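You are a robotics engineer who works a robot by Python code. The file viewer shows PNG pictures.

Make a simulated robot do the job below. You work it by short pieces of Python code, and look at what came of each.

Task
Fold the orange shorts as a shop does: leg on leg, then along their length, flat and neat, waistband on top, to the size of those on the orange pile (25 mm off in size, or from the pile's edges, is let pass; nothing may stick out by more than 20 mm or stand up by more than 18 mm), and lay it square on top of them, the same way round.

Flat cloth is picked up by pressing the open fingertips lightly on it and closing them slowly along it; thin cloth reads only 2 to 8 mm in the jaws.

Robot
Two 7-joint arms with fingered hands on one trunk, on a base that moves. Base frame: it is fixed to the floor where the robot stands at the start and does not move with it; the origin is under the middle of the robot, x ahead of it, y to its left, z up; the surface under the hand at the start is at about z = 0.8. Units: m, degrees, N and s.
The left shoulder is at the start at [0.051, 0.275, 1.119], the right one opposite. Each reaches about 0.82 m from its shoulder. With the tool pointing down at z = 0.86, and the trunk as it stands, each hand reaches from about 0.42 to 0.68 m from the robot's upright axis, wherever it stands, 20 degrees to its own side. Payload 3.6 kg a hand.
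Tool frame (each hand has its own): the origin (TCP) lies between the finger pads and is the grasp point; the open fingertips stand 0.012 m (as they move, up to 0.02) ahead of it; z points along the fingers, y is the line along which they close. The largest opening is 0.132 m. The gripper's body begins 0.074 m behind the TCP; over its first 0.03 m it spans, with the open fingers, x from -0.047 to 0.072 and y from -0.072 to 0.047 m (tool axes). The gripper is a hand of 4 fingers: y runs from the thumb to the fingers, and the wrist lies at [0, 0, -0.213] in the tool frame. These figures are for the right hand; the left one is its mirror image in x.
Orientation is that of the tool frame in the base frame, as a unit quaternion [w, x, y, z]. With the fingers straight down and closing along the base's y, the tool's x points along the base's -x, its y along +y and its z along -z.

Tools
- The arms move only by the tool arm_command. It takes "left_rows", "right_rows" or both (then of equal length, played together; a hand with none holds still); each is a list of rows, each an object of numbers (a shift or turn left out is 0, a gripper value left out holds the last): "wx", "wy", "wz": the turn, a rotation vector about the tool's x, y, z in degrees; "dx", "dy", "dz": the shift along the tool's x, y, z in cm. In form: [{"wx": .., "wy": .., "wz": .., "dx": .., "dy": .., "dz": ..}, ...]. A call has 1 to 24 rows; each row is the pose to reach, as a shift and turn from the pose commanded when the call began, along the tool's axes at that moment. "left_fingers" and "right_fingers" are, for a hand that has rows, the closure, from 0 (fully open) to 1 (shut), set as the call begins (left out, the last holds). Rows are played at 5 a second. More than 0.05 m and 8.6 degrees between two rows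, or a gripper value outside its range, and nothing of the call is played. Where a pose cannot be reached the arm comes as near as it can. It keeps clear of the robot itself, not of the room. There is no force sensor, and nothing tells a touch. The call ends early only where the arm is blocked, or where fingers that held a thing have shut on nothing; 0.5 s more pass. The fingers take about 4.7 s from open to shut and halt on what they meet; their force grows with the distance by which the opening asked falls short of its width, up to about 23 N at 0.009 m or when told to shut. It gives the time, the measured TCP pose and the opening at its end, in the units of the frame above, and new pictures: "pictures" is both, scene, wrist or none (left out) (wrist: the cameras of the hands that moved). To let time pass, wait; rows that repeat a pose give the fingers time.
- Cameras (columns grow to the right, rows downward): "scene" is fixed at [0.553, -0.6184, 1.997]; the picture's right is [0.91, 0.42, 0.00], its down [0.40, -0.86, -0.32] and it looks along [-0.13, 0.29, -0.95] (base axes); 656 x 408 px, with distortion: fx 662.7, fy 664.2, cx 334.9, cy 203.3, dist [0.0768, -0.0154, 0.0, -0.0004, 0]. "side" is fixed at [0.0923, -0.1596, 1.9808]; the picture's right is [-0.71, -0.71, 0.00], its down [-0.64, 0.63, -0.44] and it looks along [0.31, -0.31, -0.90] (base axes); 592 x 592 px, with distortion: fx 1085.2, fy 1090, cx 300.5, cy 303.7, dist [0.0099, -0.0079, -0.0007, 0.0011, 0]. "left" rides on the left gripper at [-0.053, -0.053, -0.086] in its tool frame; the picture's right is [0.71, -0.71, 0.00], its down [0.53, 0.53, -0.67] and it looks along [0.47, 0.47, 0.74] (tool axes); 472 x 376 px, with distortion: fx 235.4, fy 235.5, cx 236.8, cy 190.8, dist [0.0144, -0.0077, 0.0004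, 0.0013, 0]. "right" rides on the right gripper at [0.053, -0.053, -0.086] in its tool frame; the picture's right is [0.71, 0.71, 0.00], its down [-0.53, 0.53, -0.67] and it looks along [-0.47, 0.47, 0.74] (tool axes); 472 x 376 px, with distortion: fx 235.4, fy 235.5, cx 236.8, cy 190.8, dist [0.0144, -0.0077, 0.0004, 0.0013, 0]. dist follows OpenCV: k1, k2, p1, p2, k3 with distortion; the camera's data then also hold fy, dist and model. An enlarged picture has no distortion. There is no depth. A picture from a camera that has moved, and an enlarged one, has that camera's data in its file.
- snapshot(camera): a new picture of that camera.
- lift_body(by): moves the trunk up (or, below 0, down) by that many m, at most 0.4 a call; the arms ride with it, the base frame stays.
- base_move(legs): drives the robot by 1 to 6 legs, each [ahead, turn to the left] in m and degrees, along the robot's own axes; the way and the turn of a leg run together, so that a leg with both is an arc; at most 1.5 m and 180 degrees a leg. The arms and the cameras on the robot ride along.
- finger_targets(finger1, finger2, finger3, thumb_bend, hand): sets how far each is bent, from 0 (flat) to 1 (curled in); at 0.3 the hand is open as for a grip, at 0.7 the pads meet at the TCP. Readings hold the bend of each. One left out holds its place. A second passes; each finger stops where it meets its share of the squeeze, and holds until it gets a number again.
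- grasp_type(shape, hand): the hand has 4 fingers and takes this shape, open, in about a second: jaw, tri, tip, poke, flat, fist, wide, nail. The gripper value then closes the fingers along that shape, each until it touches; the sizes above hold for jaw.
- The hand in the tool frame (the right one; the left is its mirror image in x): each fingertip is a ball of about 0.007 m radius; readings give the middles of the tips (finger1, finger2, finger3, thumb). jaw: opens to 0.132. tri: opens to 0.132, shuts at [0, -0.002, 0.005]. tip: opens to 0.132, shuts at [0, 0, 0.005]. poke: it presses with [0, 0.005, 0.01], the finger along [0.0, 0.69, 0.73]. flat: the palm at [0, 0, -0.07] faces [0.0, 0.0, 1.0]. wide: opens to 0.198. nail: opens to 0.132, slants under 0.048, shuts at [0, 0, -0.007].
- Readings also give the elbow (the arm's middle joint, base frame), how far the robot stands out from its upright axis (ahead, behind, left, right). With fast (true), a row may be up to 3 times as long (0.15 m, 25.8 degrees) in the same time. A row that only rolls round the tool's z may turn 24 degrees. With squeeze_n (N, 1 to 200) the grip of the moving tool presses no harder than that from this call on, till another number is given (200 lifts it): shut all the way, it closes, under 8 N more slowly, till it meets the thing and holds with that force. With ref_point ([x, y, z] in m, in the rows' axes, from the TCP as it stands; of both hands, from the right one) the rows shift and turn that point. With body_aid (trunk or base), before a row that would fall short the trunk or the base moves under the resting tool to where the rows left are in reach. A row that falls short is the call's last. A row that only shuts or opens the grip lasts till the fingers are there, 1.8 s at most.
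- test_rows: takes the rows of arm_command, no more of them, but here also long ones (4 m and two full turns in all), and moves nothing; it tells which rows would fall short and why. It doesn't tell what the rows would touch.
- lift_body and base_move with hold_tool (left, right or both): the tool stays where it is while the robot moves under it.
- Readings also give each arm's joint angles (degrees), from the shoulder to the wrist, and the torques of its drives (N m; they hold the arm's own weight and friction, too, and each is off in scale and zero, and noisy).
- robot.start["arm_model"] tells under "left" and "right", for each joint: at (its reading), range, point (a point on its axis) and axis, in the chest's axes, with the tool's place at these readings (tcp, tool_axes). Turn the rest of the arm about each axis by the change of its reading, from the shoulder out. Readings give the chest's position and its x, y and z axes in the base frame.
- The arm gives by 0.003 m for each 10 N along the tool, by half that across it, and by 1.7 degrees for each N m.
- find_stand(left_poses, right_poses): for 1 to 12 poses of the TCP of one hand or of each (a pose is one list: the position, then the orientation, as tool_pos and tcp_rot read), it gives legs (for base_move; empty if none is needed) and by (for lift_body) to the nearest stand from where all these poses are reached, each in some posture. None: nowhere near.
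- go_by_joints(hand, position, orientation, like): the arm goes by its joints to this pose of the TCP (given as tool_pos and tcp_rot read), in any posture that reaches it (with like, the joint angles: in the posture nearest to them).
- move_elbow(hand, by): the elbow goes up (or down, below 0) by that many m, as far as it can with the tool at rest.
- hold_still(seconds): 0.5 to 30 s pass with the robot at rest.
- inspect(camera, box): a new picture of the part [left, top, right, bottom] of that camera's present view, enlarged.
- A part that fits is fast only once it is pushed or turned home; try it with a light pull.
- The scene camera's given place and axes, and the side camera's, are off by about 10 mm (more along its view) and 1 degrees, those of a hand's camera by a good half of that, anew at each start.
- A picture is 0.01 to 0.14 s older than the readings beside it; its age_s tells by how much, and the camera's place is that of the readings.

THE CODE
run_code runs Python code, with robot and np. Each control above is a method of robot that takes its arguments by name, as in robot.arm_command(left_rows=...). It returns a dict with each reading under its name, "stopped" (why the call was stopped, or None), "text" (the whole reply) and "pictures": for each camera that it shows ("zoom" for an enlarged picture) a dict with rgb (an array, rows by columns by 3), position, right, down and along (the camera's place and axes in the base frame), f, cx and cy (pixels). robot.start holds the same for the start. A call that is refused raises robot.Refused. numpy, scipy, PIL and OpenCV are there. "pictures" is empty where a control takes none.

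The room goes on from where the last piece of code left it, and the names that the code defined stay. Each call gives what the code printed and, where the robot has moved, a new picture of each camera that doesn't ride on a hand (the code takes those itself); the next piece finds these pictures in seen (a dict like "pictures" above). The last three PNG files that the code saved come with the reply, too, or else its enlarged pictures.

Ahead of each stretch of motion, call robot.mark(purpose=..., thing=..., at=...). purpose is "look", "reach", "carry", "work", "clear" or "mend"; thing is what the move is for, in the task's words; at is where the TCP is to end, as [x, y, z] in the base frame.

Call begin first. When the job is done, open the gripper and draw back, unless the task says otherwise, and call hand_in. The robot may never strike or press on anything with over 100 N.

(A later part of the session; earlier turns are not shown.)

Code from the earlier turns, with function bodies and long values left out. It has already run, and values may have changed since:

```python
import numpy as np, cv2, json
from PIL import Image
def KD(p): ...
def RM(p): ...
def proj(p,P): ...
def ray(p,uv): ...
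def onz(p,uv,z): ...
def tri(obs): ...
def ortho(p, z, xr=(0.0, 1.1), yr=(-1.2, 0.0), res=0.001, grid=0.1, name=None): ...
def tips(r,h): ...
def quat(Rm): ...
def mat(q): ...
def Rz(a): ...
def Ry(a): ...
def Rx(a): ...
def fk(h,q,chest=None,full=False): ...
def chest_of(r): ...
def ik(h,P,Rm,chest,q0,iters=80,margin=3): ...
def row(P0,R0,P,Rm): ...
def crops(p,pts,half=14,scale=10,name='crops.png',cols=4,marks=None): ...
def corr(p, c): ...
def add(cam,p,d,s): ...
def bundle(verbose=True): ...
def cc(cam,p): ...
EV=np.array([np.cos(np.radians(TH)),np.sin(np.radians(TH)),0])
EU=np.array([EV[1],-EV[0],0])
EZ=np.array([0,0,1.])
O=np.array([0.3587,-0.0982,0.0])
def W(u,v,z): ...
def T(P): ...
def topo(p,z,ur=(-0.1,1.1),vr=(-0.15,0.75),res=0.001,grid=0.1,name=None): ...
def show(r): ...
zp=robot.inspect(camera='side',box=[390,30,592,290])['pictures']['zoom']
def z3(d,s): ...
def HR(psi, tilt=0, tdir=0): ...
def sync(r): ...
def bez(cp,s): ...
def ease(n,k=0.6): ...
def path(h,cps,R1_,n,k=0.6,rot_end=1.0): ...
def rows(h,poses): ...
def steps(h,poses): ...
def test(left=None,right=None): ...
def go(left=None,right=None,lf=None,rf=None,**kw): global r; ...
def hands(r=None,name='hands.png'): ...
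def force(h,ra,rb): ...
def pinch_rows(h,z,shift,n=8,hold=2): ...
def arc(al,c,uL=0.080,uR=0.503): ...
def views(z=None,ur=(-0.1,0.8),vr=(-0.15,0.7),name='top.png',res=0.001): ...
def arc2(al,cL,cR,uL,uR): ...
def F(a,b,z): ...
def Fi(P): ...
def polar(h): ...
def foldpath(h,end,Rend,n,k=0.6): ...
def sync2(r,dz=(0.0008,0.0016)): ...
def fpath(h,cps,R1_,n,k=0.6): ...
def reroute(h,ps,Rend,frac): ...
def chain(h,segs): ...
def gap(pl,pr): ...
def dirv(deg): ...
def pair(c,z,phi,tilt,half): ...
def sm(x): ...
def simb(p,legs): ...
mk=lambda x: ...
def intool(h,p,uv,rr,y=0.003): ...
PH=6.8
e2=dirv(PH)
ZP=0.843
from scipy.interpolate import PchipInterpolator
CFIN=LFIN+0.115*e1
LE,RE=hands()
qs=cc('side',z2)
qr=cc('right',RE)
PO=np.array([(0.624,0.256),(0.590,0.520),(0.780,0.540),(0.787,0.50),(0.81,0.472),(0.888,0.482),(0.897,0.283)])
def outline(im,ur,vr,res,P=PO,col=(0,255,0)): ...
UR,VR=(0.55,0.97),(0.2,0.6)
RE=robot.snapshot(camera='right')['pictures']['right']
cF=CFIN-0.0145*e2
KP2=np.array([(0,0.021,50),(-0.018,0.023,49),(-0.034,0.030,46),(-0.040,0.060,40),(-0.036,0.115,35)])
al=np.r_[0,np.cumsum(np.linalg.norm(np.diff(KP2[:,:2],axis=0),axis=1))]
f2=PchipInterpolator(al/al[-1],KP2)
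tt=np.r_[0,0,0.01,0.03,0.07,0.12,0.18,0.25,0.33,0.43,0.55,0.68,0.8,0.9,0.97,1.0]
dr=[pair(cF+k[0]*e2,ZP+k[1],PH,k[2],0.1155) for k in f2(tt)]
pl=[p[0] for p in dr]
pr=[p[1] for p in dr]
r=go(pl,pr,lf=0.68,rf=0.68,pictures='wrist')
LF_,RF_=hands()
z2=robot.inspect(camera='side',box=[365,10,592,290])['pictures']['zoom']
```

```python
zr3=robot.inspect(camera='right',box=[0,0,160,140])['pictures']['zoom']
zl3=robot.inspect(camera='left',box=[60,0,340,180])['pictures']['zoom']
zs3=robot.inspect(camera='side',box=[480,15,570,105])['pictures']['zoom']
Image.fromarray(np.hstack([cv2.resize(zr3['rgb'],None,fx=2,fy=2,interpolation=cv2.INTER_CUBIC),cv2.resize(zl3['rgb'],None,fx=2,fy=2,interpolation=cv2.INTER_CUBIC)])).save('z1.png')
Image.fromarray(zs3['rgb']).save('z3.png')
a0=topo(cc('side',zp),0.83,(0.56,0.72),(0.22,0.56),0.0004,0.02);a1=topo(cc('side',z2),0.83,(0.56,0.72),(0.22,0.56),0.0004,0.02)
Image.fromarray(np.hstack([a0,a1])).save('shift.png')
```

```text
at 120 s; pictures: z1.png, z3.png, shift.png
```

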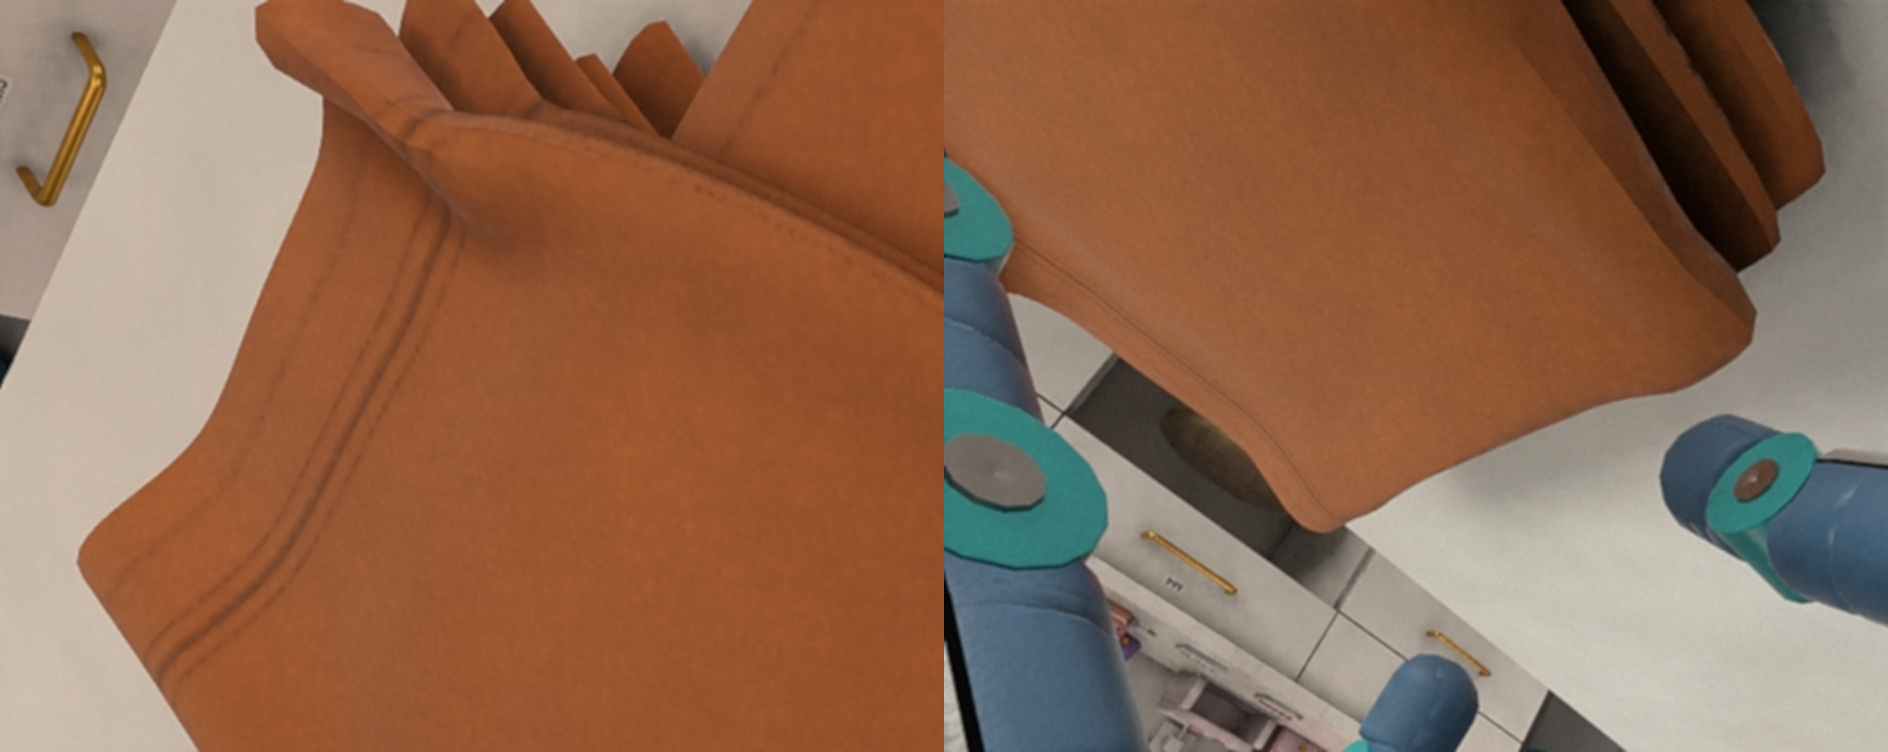

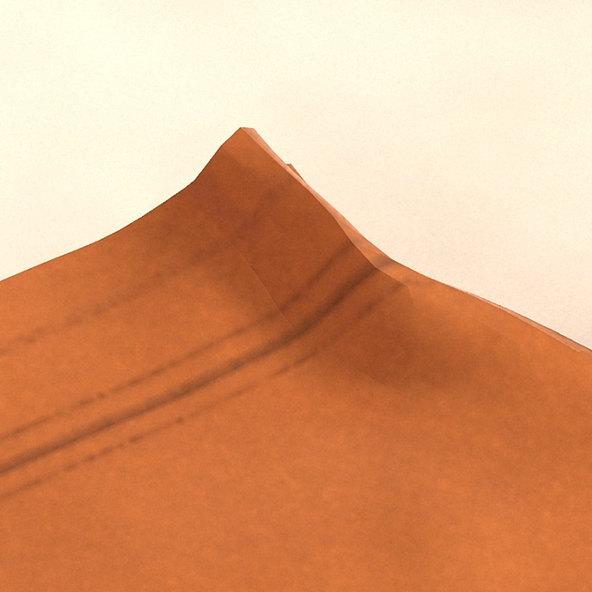

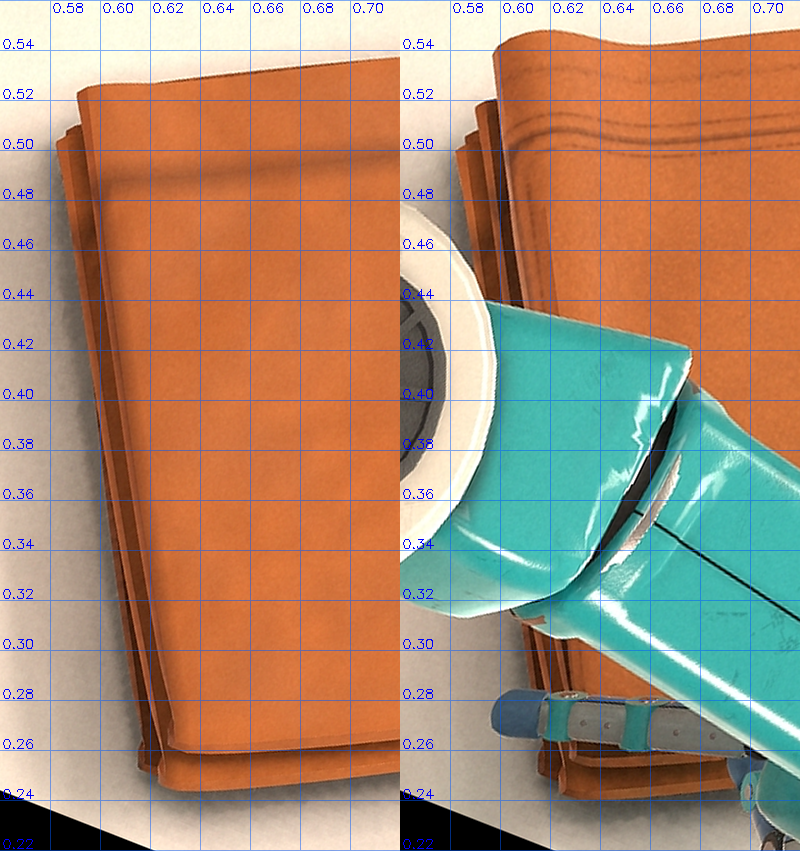

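```python
def hgt(pa,uva,pb,poly,zs=np.arange(0.82,0.92,0.0005)):
    poly=np.array(poly,float);pts=np.vstack([np.linspace(a,b,60) for a,b in zip(poly[:-1],poly[1:])])
    X=np.array([onz(pa,uva,z)[0] for z in zs]);uv=proj(pb,X)
    d=np.linalg.norm(uv[:,None]-pts[None],axis=2).min(1);i=d.argmin();return T(X[i]).round(3),round(float(d[i]),1)
qs=cc('side',z2);qr=cc('right',zr3);ql=cc('left',zl3)
seam=np.array([(160,672),(185,640),(240,600),(285,555),(320,480),(360,400),(400,320),(430,255),(447,210)])/2
for uv in[(400,416),(440,390),(500,382),(570,360),(660,322),(760,280),(830,245)]:print('seam',hgt(qs,np.array(uv)/2,qr,seam))
edge=np.array([(80,555),(110,515),(160,475),(200,435),(230,375),(270,280),(305,195),(323,130),(322,95)])/2
for uv in[(330,315),(380,294),(450,283),(520,262),(620,220),(720,176),(770,150)]:print('edge',hgt(qs,np.array(uv)/2,qr,edge))
print('tip',[ (T(X).round(3),e) for X,e in [tri([(cc('side',zs3),(246,127)),(qr,(262/2,8/2))])]])
print('pile waist corner (second)',T(onz(qr,(590/2,56/2),0.825)[0]).round(3))
print('bulge far', [(T(X).round(3),e) for X,e in [tri([(ql,((1322-944)/2,532/2)),(qr,(82/2,548/2))])]])
for z in(0.85,0.86,0.87):print('near-left corner at',z,T(onz(ql,((1755-944)/2,322/2),z)[0]).round(3))
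```

```text
seam (array([0.594, 0.478, 0.871]), 17.2)
seam (array([0.606, 0.477, 0.878]), 2.7)
seam (array([0.62 , 0.468, 0.886]), 2.5)
seam (array([0.65 , 0.479, 0.868]), 0.2)
seam (array([0.681, 0.482, 0.868]), 0.3)
seam (array([0.715, 0.485, 0.869]), 0.1)
seam (array([0.741, 0.49 , 0.868]), 0.3)
edge (array([0.59 , 0.518, 0.871]), 11.7)
edge (array([0.604, 0.515, 0.878]), 0.2)
edge (array([0.623, 0.508, 0.882]), 0.3)
edge (array([0.653, 0.519, 0.865]), 0.1)
edge (array([0.687, 0.523, 0.865]), 0.2)
edge (array([0.722, 0.526, 0.866]), 0.3)
edge (array([0.739, 0.527, 0.87 ]), 0.1)
tip [(array([0.753, 0.529, 0.885]), [0.0009, 0.0009])]
pile waist corner (second) [0.773 0.531 0.825]
bulge far [(array([0.583, 0.531, 0.863]), [0.0036, 0.0036])]
near-left corner at 0.85 [0.612 0.261 0.85 ]
near-left corner at 0.86 [0.618 0.254 0.86 ]
near-left corner at 0.87 [0.625 0.246 0.87 ]
at 120 s; pictures: none, as the robot has not moved
```

```python
def at_tip(P,Rm,tip): return (W(*P)-Rm@np.array(tip),Rm)
TIP=[0,0.057,0.005];RP=HR(189,63,9)
goal=at_tip((0.722,0.520,0.905),RP,TIP);print(T(goal[0]))
g=T(goal[0])
pr=path('right',[(0.87,0.45,0.99),g],RP,16,k=0.8)
pl=path('left',[(0.50,0.225,0.975),(0.39,0.25,0.925)],HR(0,35,0),16,k=0.8)
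low=[at_tip(P,RP,TIP) for P in((0.735,0.52,0.87),(0.775,0.522,0.85))]
test(pl+[pl[-1]]*2,pr+low)
```

```text
[0.71864879 0.54115868 0.95805732]
left max step [0.023 0.592]
right max step [0.045 2.446]
every row is in reach
left fingertips at the last pose, as now bent (base frame): [[0.397, -0.637, 0.93], [0.458, -0.565, 0.939], [0.468, -0.466, 0.933], [0.416, -0.547, 0.906]]
right fingertips at the last pose, as now bent (base frame): [[0.522, -1.112, 0.91], [0.546, -1.02, 0.878], [0.57, -0.928, 0.909], [0.57, -1.026, 0.929]]
at 120 s; pictures: scene, side
```

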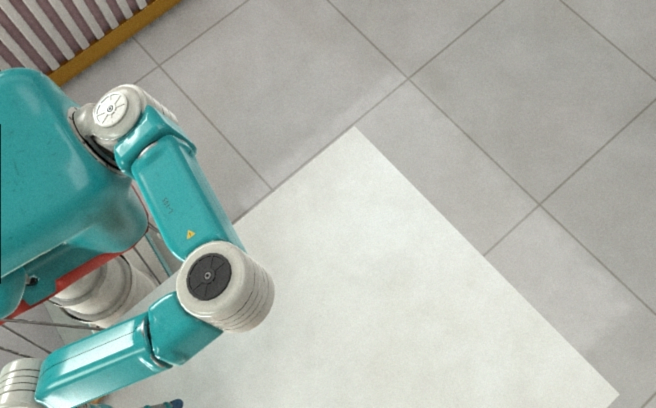

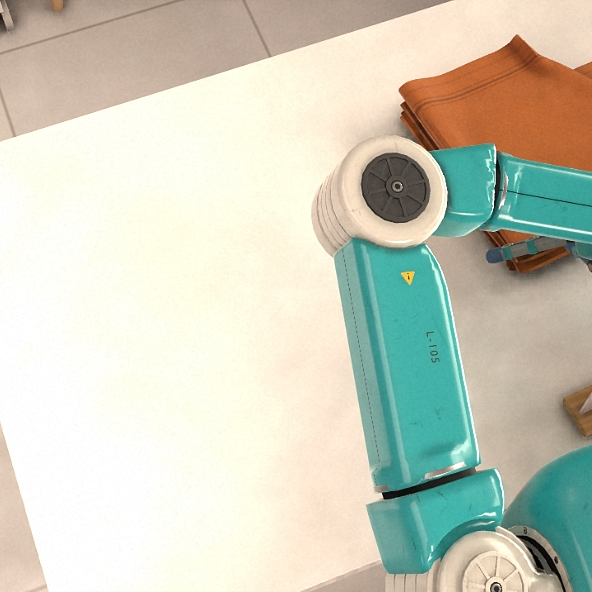

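```python
robot.mark(purpose='reach',thing='curled end of the waistband, to smooth it down',at=at_tip((0.765,0.52,0.855),RP,TIP)[0].tolist())
r=go(pl,pr,lf=0.0,rf=0.24,pictures='wrist');LG,RG=hands();rg=r;print(r['right_fingertips'],T(tips(r,'right')[1]))
z2=robot.inspect(camera='side',box=[365,10,592,290])['pictures']['zoom']
Image.fromarray(cv2.resize(z2['rgb'],None,fx=2,fy=2,interpolation=cv2.INTER_CUBIC)).save('z2.png')
```

```text
left err uvz mm [ 0.6 -0.2  1.6] rot [ 0.4 -0.  -0.1]
right err uvz mm [-0.1  0.2  2.5] rot [ 0.2 -0.1 -0.1]
t 123.8 stopped None base uv [ 0.608 -0.2  ] hdg -8.5
left [0.3906 0.2498 0.9266] w 0.1318 q [126.0, 73.1, -132.3, 144.0, -130.2, 58.4, -65.0] tq [7.63, -0.17, 3.44, -2.07, -0.39, -0.03, 0.01]
right [0.7185 0.5413 0.9606] w 0.0988 q [87.1, 18.6, -74.9, 52.9, -144.8, 38.7, 61.5] tq [18.42, 5.2, 4.56, 1.36, -0.44, -0.35, 0.06]
[[0.096, 0.0003, -0.0097], [-0.0002, 0.0574, 0.0037], [-0.0936, -0.0004, -0.0078], [0.0002, -0.0572, 0.005]] [0.72193917 0.51901949 0.90769712]
at 124 s; pictures: scene, side, hands.png, z2.png
```

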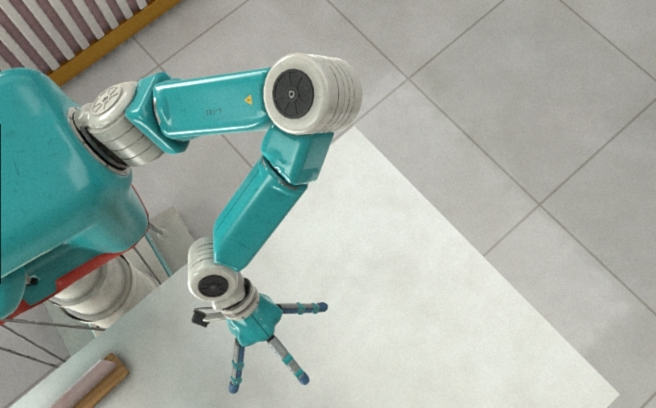

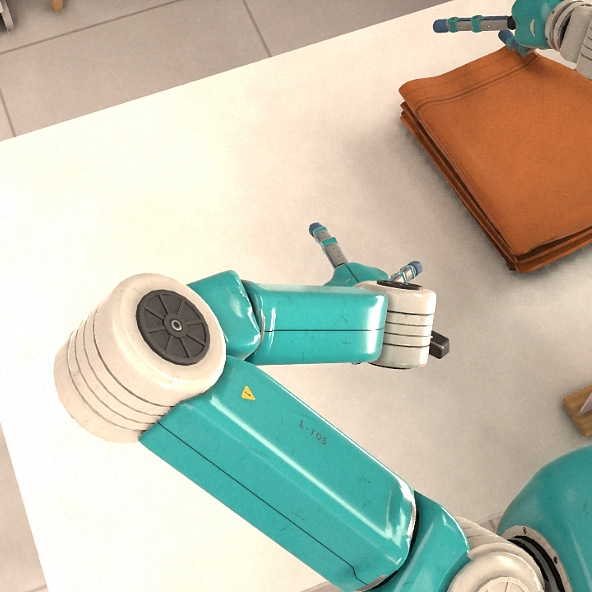

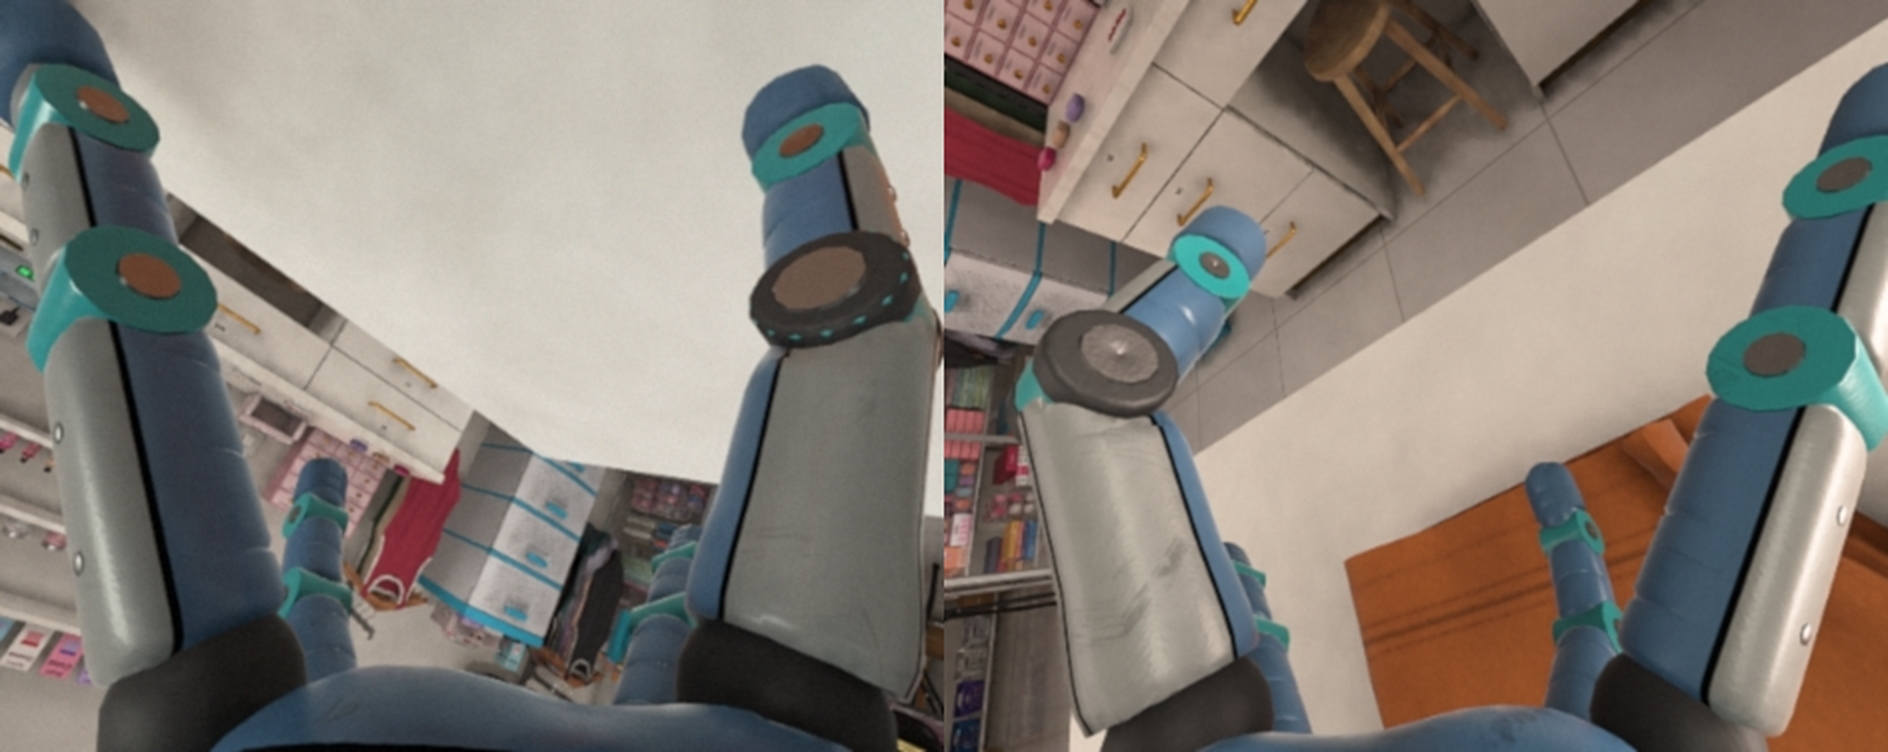

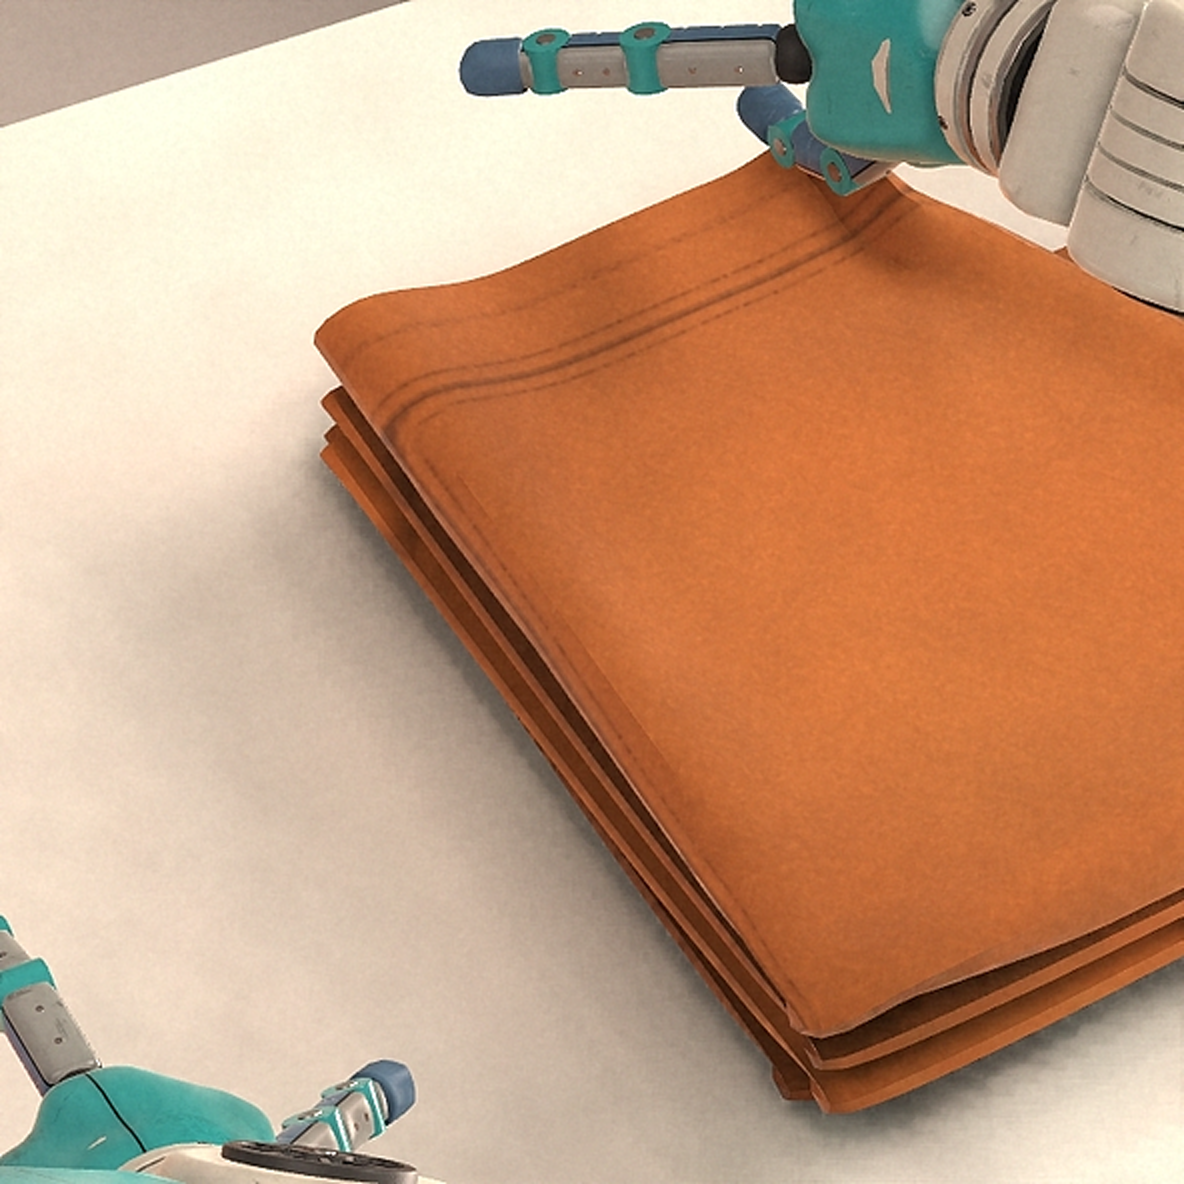

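```python
zg=robot.inspect(camera='right',box=[190,170,410,345])['pictures']['zoom']
Image.fromarray(cv2.resize(zg['rgb'],None,fx=2.5,fy=2.5,interpolation=cv2.INTER_CUBIC)).save('zg.png')
qg=cc('right',RG);qs=cc('side',z2)
f=lambda x,y:((x-944)/2,y/2)
print('tip 3 views',[(T(X).round(3),e) for X,e in [tri([(cc('side',zs3),(246,127)),(qr,(262/2,8/2)),(qg,f(1624,437))])]])
print('tip side+top',[(T(X).round(3),e) for X,e in [tri([(cc('side',zs3),(246,127)),(qg,f(1624,437))])]])
seamG=[f(1368,638),f(1450,605),f(1550,565),f(1650,522)]
for uv in[(440,390),(500,382),(570,360),(660,322),(760,280)]:print('seam',hgt(qs,np.array(uv)/2,qg,seamG))
print('left corner',[(T(X).round(3),e) for X,e in [tri([(qs,(315/2,340/2)),(qg,f(1345,560))])]])
print('finger seen by side',proj(qs,tips(r,'right')[[1,2]]).round(0)*2)
```

```text
tip 3 views [(array([0.75 , 0.529, 0.886]), [0.0023, 0.0031, 0.0046])]
tip side+top [(array([0.748, 0.526, 0.891]), [0.0025, 0.0025])]
seam (array([0.61 , 0.483, 0.869]), 0.3)
seam (array([0.632, 0.486, 0.858]), 0.2)
seam (array([0.658, 0.49 , 0.851]), 0.3)
seam (array([0.69 , 0.494, 0.849]), 0.1)
seam (array([0.727, 0.501, 0.844]), 0.1)
left corner [(array([0.583, 0.517, 0.867]), [0.0023, 0.0023])]
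finger seen by side [[752. 102.]
 [478.  64.]]
at 124 s; pictures: zg.png
```

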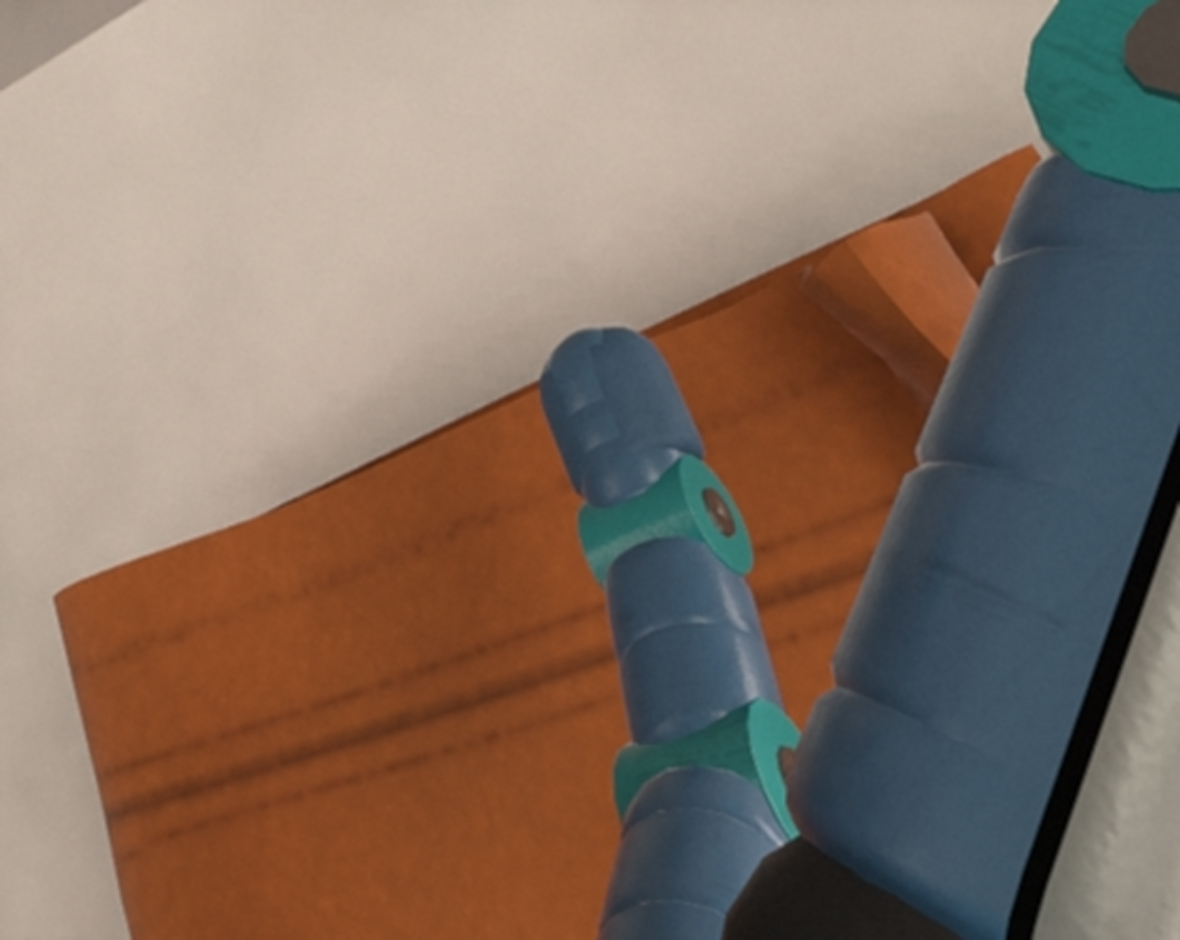

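```python
qg=cc('right',zg);g_=lambda x,y:((x+.5)/2.5-.5,(y+.5)/2.5-.5)
print('tip',[(T(X).round(3),e) for X,e in [tri([(cc('side',zs3),(250,127)),(qg,g_(930,213))]),tri([(qr,(262/2,8/2)),(qg,g_(930,213))])]])
seamG=[g_(*p) for p in[(110,812),(300,755),(500,690),(610,655),(760,605),(865,572)]]
for uv in[(400,416),(440,390),(500,382),(570,360),(660,322),(760,280)]:print('seam side/top',hgt(qs,np.array(uv)/2,qg,seamG))
for uv in seam[1:-1]:print('seam graze/top',hgt(qr,uv,qg,seamG))
print('lower corner',[T(onz(qg,g_(1032,146),z)[0]).round(3) for z in(0.845,0.855)])
```

```text
tip [(array([0.759, 0.533, 0.876]), [0.0012, 0.0012]), (array([0.758, 0.528, 0.888]), [0.0032, 0.0032])]
seam side/top (array([0.595, 0.479, 0.868]), 0.3)
seam side/top (array([0.608, 0.481, 0.873]), 0.4)
seam side/top (array([0.629, 0.482, 0.864]), 0.4)
seam side/top (array([0.654, 0.484, 0.86 ]), 0.3)
seam side/top (array([0.685, 0.487, 0.86 ]), 0.3)
seam side/top (array([0.719, 0.491, 0.86 ]), 0.4)
seam graze/top (array([0.615, 0.481, 0.875]), 0.3)
seam graze/top (array([0.632, 0.482, 0.868]), 0.7)
seam graze/top (array([0.649, 0.484, 0.863]), 0.4)
seam graze/top (array([0.674, 0.486, 0.864]), 0.7)
seam graze/top (array([0.699, 0.489, 0.864]), 0.6)
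seam graze/top (array([0.723, 0.491, 0.865]), 0.6)
seam graze/top (array([0.738, 0.496, 0.863]), 20.1)
lower corner [array([0.771, 0.541, 0.845]), array([0.772, 0.539, 0.855])]
at 124 s; pictures: none, as the robot has not moved
```

```python
robot.mark(purpose='work',thing='orange shorts: smooth the waistband end flat',at=at_tip((0.763,0.521,0.855),RP,TIP)[0].tolist())
cps=[T(at_tip(P,RP,TIP)[0]) for P in((0.728,0.520,0.868),(0.742,0.520,0.866),(0.764,0.521,0.872),(0.764,0.521,0.855))]
pr=path('right',cps,RP,11,k=0.5)
print([T(p[0]+p[1]@TIP).round(3).tolist() for p in pr])
r=go(None,pr,pictures='wrist');print(force('right',rg,r),r['right_fingertips'],T(tips(r,'right')[1]));rp1=r
def closeups():
    a=robot.inspect(camera='right',box=[190,170,410,345])['pictures']['zoom'];b=robot.inspect(camera='side',box=[470,15,580,125])['pictures']['zoom']
    Image.fromarray(np.hstack([cv2.resize(a['rgb'],(944,752),interpolation=cv2.INTER_CUBIC),cv2.resize(b['rgb'],(752,752),interpolation=cv2.INTER_CUBIC)])).save('zg.png');return a,b
closeups();
```

```text
[[0.723, 0.52, 0.901], [0.724, 0.52, 0.896], [0.726, 0.52, 0.889], [0.729, 0.52, 0.883], [0.734, 0.52, 0.876], [0.74, 0.52, 0.872], [0.747, 0.52, 0.869], [0.755, 0.521, 0.867], [0.76, 0.521, 0.863], [0.763, 0.521, 0.859], [0.764, 0.521, 0.855]]
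right err uvz mm [-0.6 -1.1  4.9] rot [ 0.1  0.  -0.1]
t 126.5 stopped None base uv [ 0.608 -0.2  ] hdg -8.5
left [0.3898 0.2495 0.9266] w 0.1318 q [125.9, 73.2, -132.3, 144.0, -130.2, 58.4, -65.0] tq [7.82, -0.82, 3.82, -2.01, -0.32, 0.03, 0.05]
right [0.76   0.5411 0.913 ] w 0.0971 q [81.1, 21.8, -75.1, 53.8, -149.4, 33.7, 62.8] tq [17.02, 5.05, 3.41, 0.83, -0.17, 0.1, -0.06]
2.3 [[0.096, 0.0003, -0.0097], [0.0005, 0.0543, 0.0054], [-0.0936, -0.0004, -0.0078], [0.0002, -0.0572, 0.005]] [0.76356605 0.52159562 0.86214069]
at 127 s; pictures: scene, side, zg.png
```

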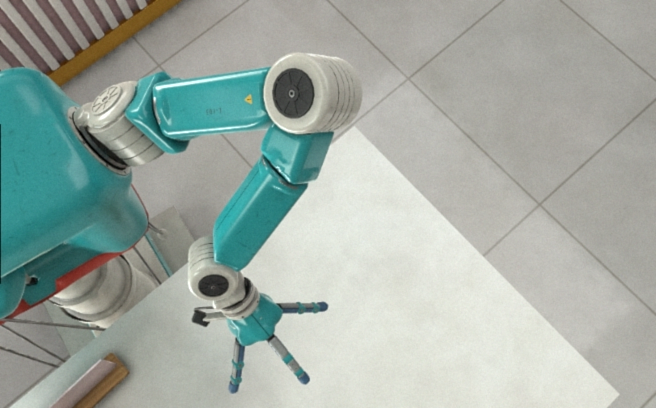

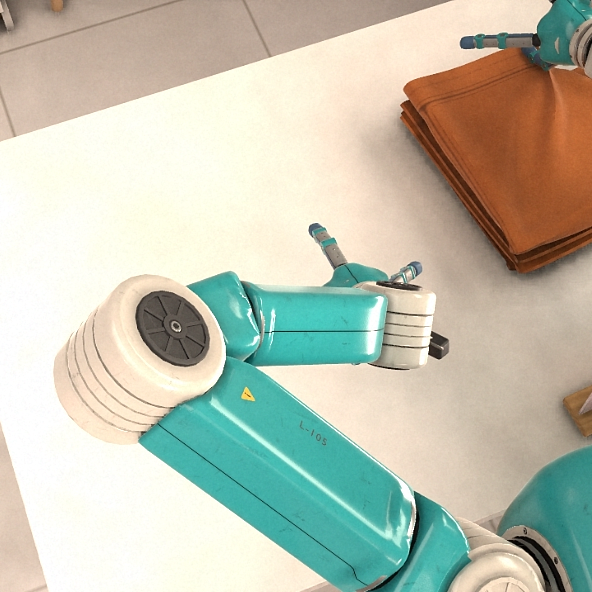

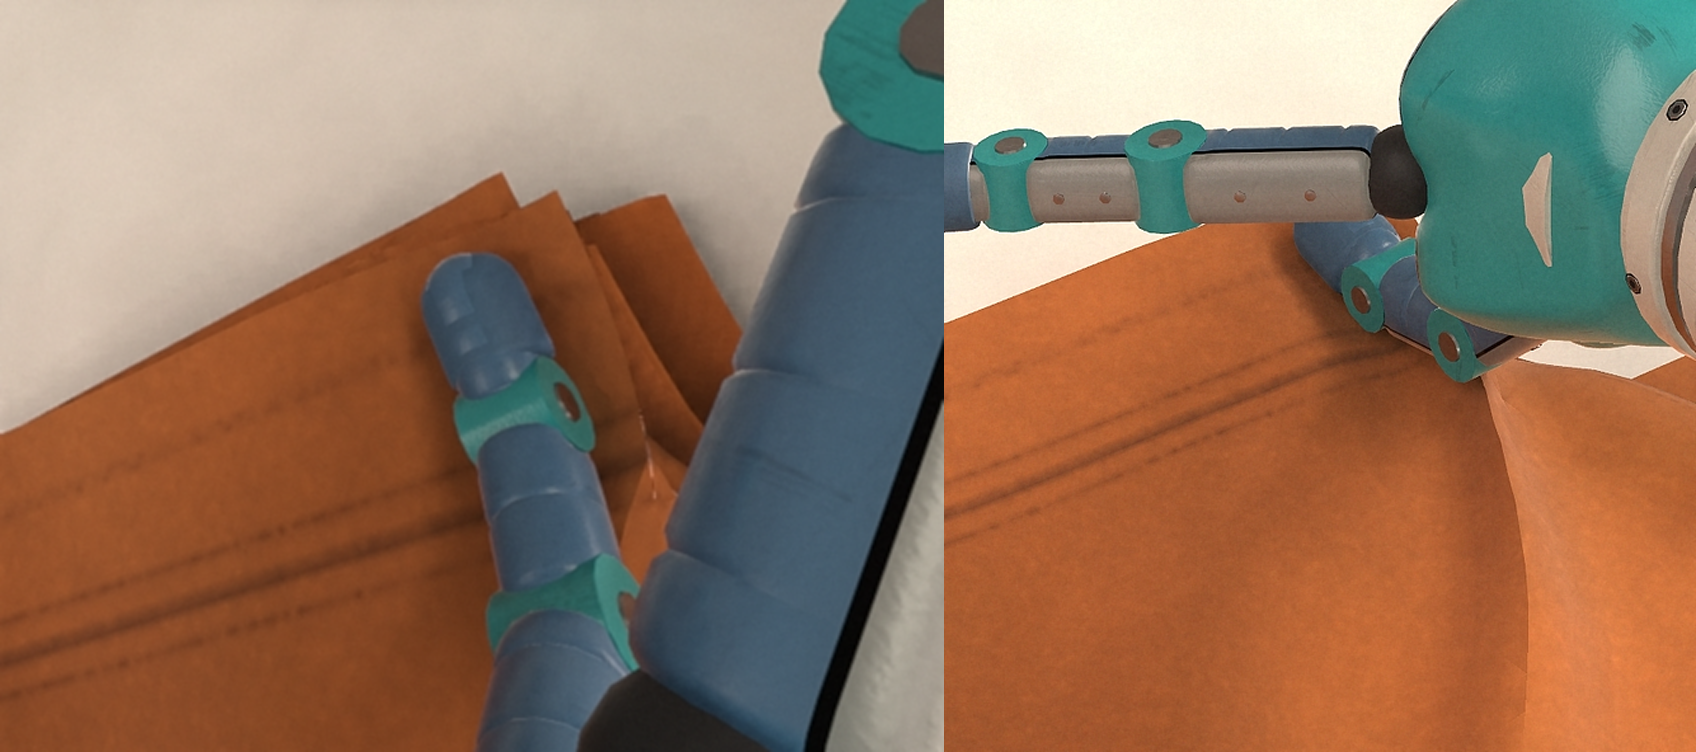

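```python
cps=[T(at_tip(P,RP,TIP)[0]) for P in((0.764,0.521,0.89),(0.74,0.520,0.915))]
pr=path('right',cps,RP,8,k=0.8)
r=go(None,pr,pictures='wrist');za_,zb_=closeups()
z2=robot.inspect(camera='side',box=[365,10,592,290])['pictures']['zoom']
Image.fromarray(cv2.resize(z2['rgb'],None,fx=2,fy=2,interpolation=cv2.INTER_CUBIC)).save('z2.png')
```

```text
right err uvz mm [ 0.1 -0.2  2.9] rot [ 0.2 -0.1 -0.1]
t 128.7 stopped None base uv [ 0.608 -0.2  ] hdg -8.5
left [0.39   0.2499 0.9264] w 0.1318 q [125.7, 73.1, -132.3, 144.0, -130.4, 58.4, -64.9] tq [8.25, -0.47, 3.72, -1.94, -0.31, 0.01, 0.04]
right [0.7368 0.541  0.971 ] w 0.1013 q [87.3, 22.0, -75.1, 55.8, -143.1, 38.7, 60.5] tq [18.68, 4.91, 4.65, 0.67, -0.39, -0.31, 0.05]
at 129 s; pictures: scene, side, zg.png, z2.png
```

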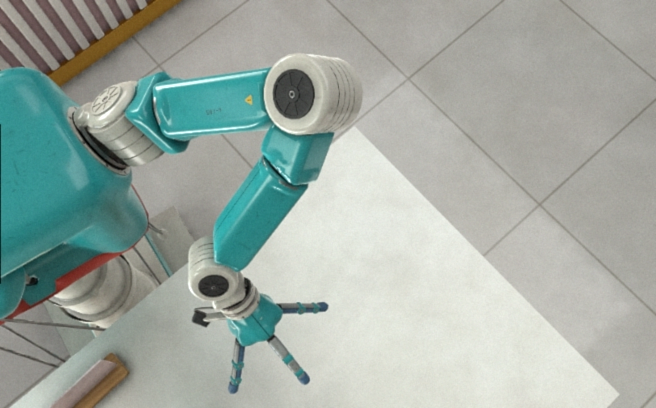

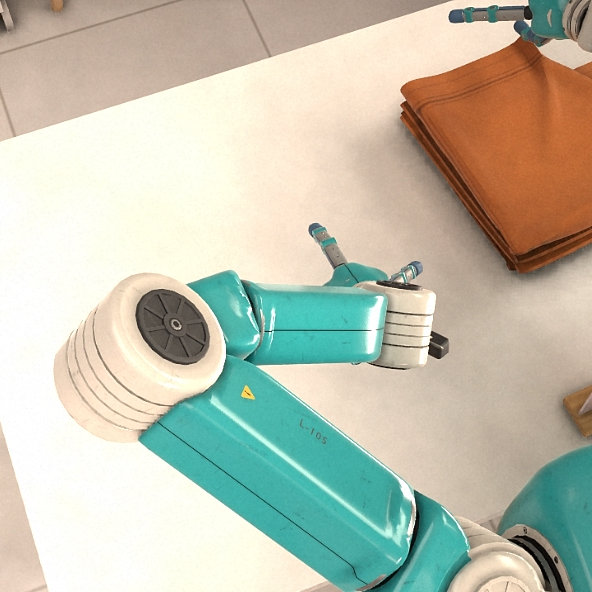

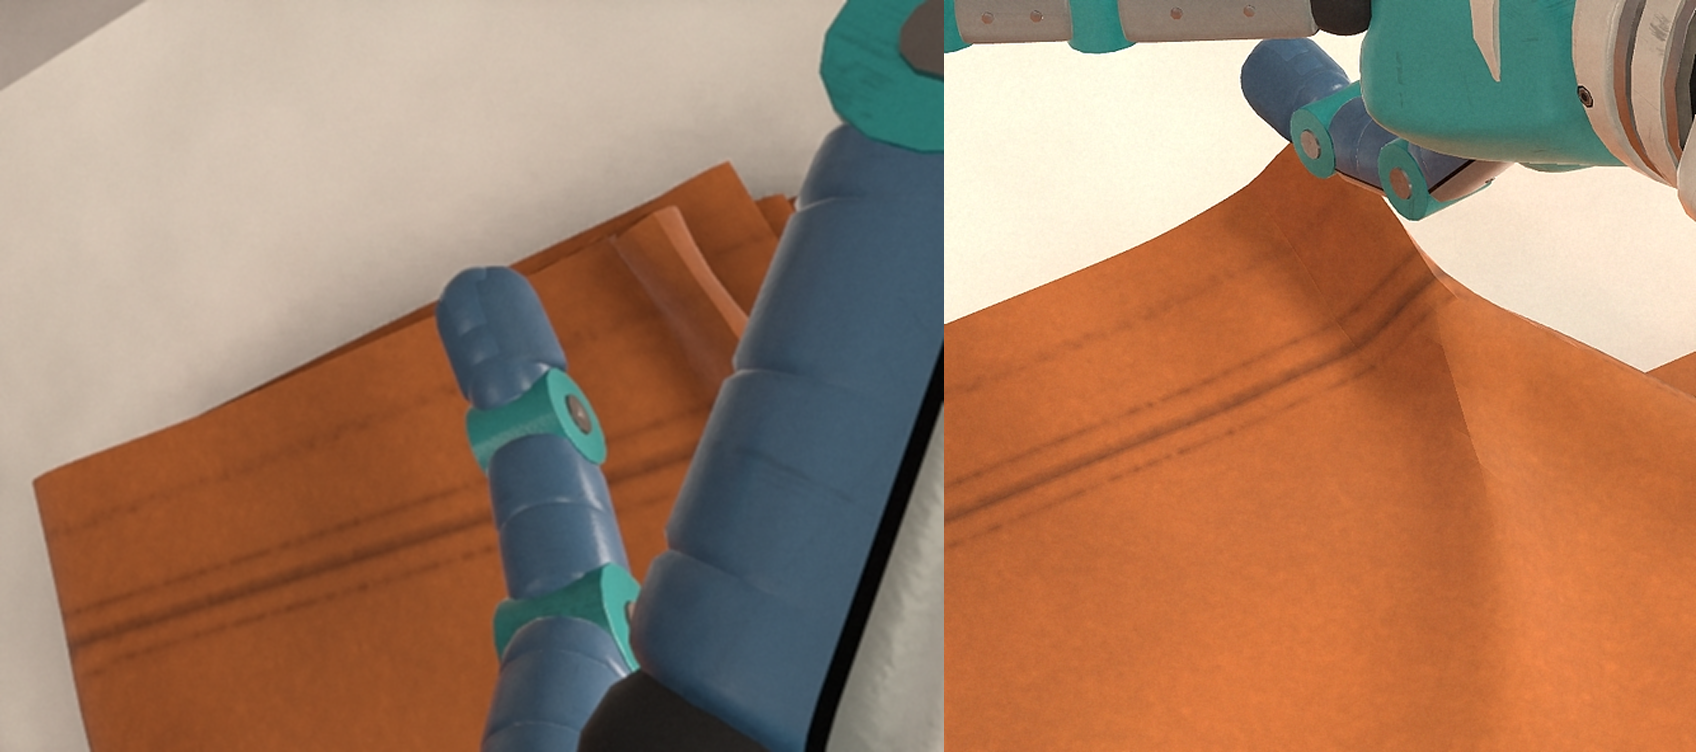

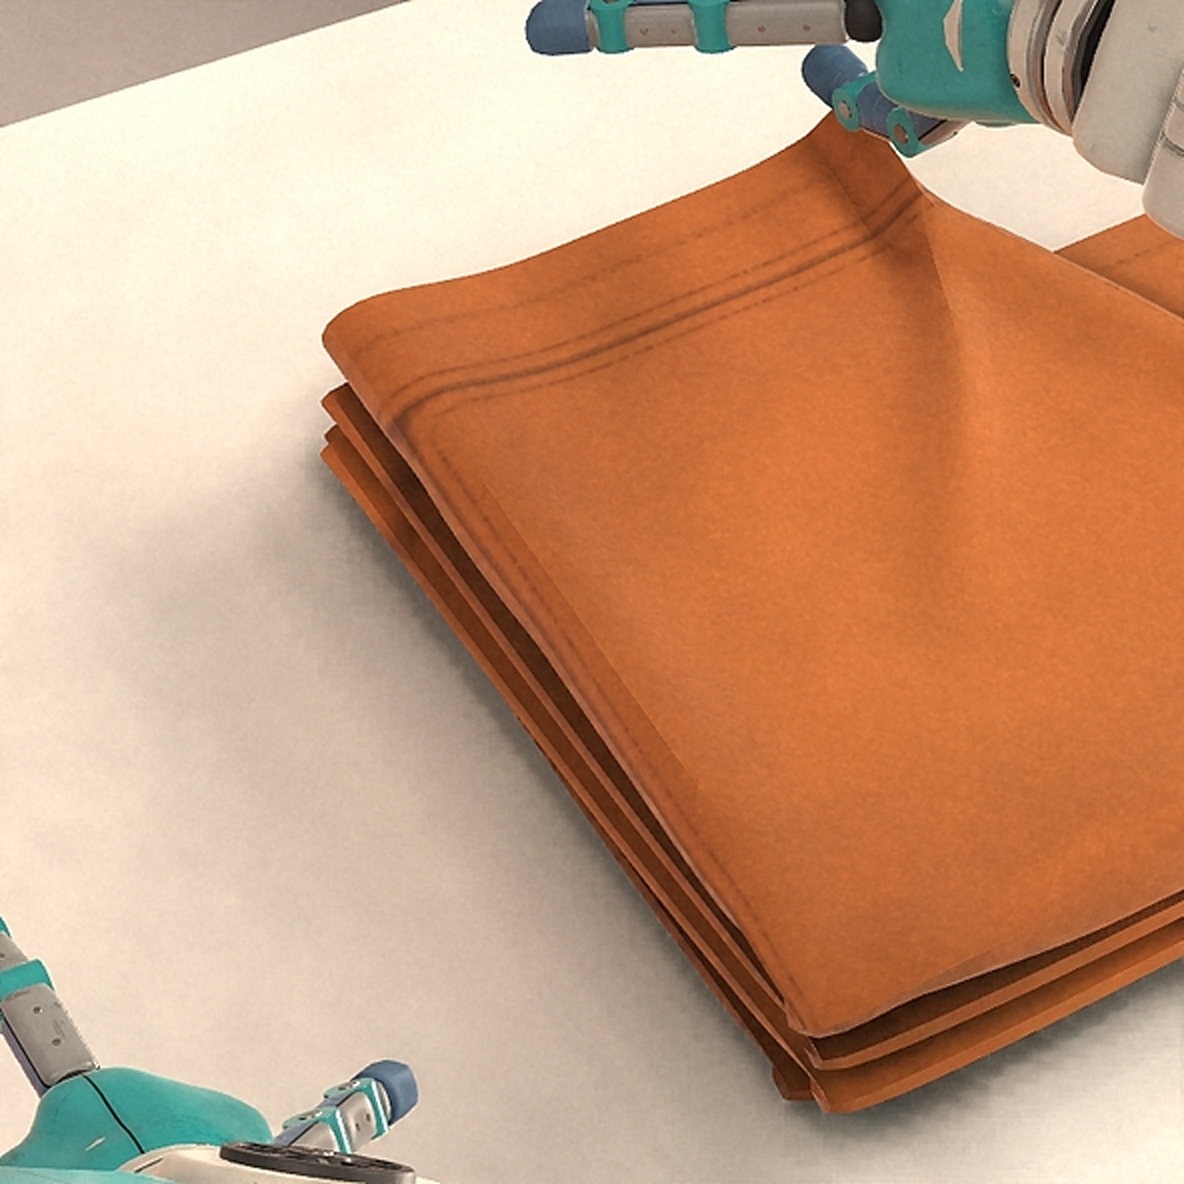

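```python
from scipy.ndimage import gaussian_filter
def grid_img(p,z,us,vs):
    V,U=np.meshgrid(vs,us,indexing='ij');P=O+U.reshape(-1,1)*EU+V.reshape(-1,1)*EV+z*EZ
    uv=proj(p,P).reshape(U.shape+(2,)).astype(np.float32)
    g=p['rgb'].astype(np.float32).mean(2)
    return cv2.remap(g,uv[...,0],uv[...,1],cv2.INTER_LINEAR,borderValue=float('nan'))
def sweep(pa,pb,u,v,half=0.012,res=0.0004,s1=1.2,s2=7,zs=np.arange(0.835,0.895,0.001)):
    us=np.arange(u-half,u+half,res);vs=np.arange(v-half,v+half,res);best=[]
    m=12;us2=np.arange(len(us)+2*m)*res+us[0]-m*res;vs2=np.arange(len(vs)+2*m)*res+vs[0]-m*res
    hp=lambda g:(gaussian_filter(g,s1)-gaussian_filter(g,s2)).astype(np.float32)
    for z in zs:
        A=grid_img(pa,z,us,vs);B=grid_img(pb,z,us2,vs2)
        if np.isnan(A).any() or np.isnan(B).any():continue
        c=cv2.matchTemplate(hp(np.log(B+1)),hp(np.log(A+1)),cv2.TM_CCOEFF_NORMED);i=np.unravel_index(c.argmax(),c.shape)
        best.append((round(float(c.max()),2),round(float(z),3),(i[1]-m)*0.4,(i[0]-m)*0.4))
    return best
zs_a=robot.inspect(camera='side',box=[430,60,530,160])['pictures']['zoom']
zs_b=robot.inspect(camera='side',box=[492,60,592,160])['pictures']['zoom']
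zr_a=robot.inspect(camera='right',box=[190,250,340,376])['pictures']['zoom']
zr_b=robot.inspect(camera='right',box=[330,230,472,376])['pictures']['zoom']
Image.fromarray(np.hstack([topo(cc('side',zs_a),0.862,(0.6,0.85),(0.35,0.56),0.0004,0.05),topo(cc('right',zr_a),0.862,(0.6,0.85),(0.35,0.56),0.0004,0.05),topo(cc('right',zr_b),0.862,(0.6,0.85),(0.35,0.56),0.0004,0.05)])).save('st.png')
for u,v in((0.68,0.505),(0.68,0.465),(0.67,0.44)):
    b=sweep(cc('side',zs_a),cc('right',zr_a),u,v);b2=sorted(b,key=lambda t:(-t[0],abs(t[2])+abs(t[3])))[:6];print(u,v,b2)
```

```text
0.68 0.505 [(0.85, 0.867, np.float64(2.8000000000000003), np.float64(4.4)), (0.85, 0.868, np.float64(3.6), np.float64(4.800000000000001)), (0.83, 0.866, np.float64(1.6), np.float64(3.6)), (0.82, 0.865, np.float64(0.4), np.float64(3.2)), (0.82, 0.86, np.float64(-4.800000000000001), np.float64(0.0)), (0.79, 0.864, np.float64(-0.8), np.float64(2.4000000000000004))]
0.68 0.465 [(0.83, 0.868, np.float64(2.8000000000000003), np.float64(4.800000000000001)), (0.8, 0.867, np.float64(1.6), np.float64(4.4)), (0.75, 0.866, np.float64(0.8), np.float64(3.6)), (0.7, 0.865, np.float64(-0.8), np.float64(2.8000000000000003)), (0.66, 0.877, np.float64(-3.6), np.float64(4.800000000000001)), (0.65, 0.876, np.float64(-4.800000000000001), np.float64(4.0))]
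0.67 0.44 [(0.2, 0.845, np.float64(0.0), np.float64(-2.0)), (0.2, 0.846, np.float64(1.2000000000000002), np.float64(-1.2000000000000002)), (0.2, 0.844, np.float64(-0.8), np.float64(-2.8000000000000003)), (0.2, 0.848, np.float64(3.2), np.float64(0.8)), (0.2, 0.849, np.float64(4.0), np.float64(1.6)), (0.19, 0.847, np.float64(2.0), np.float64(-0.4))]
at 129 s; pictures: st.png
```

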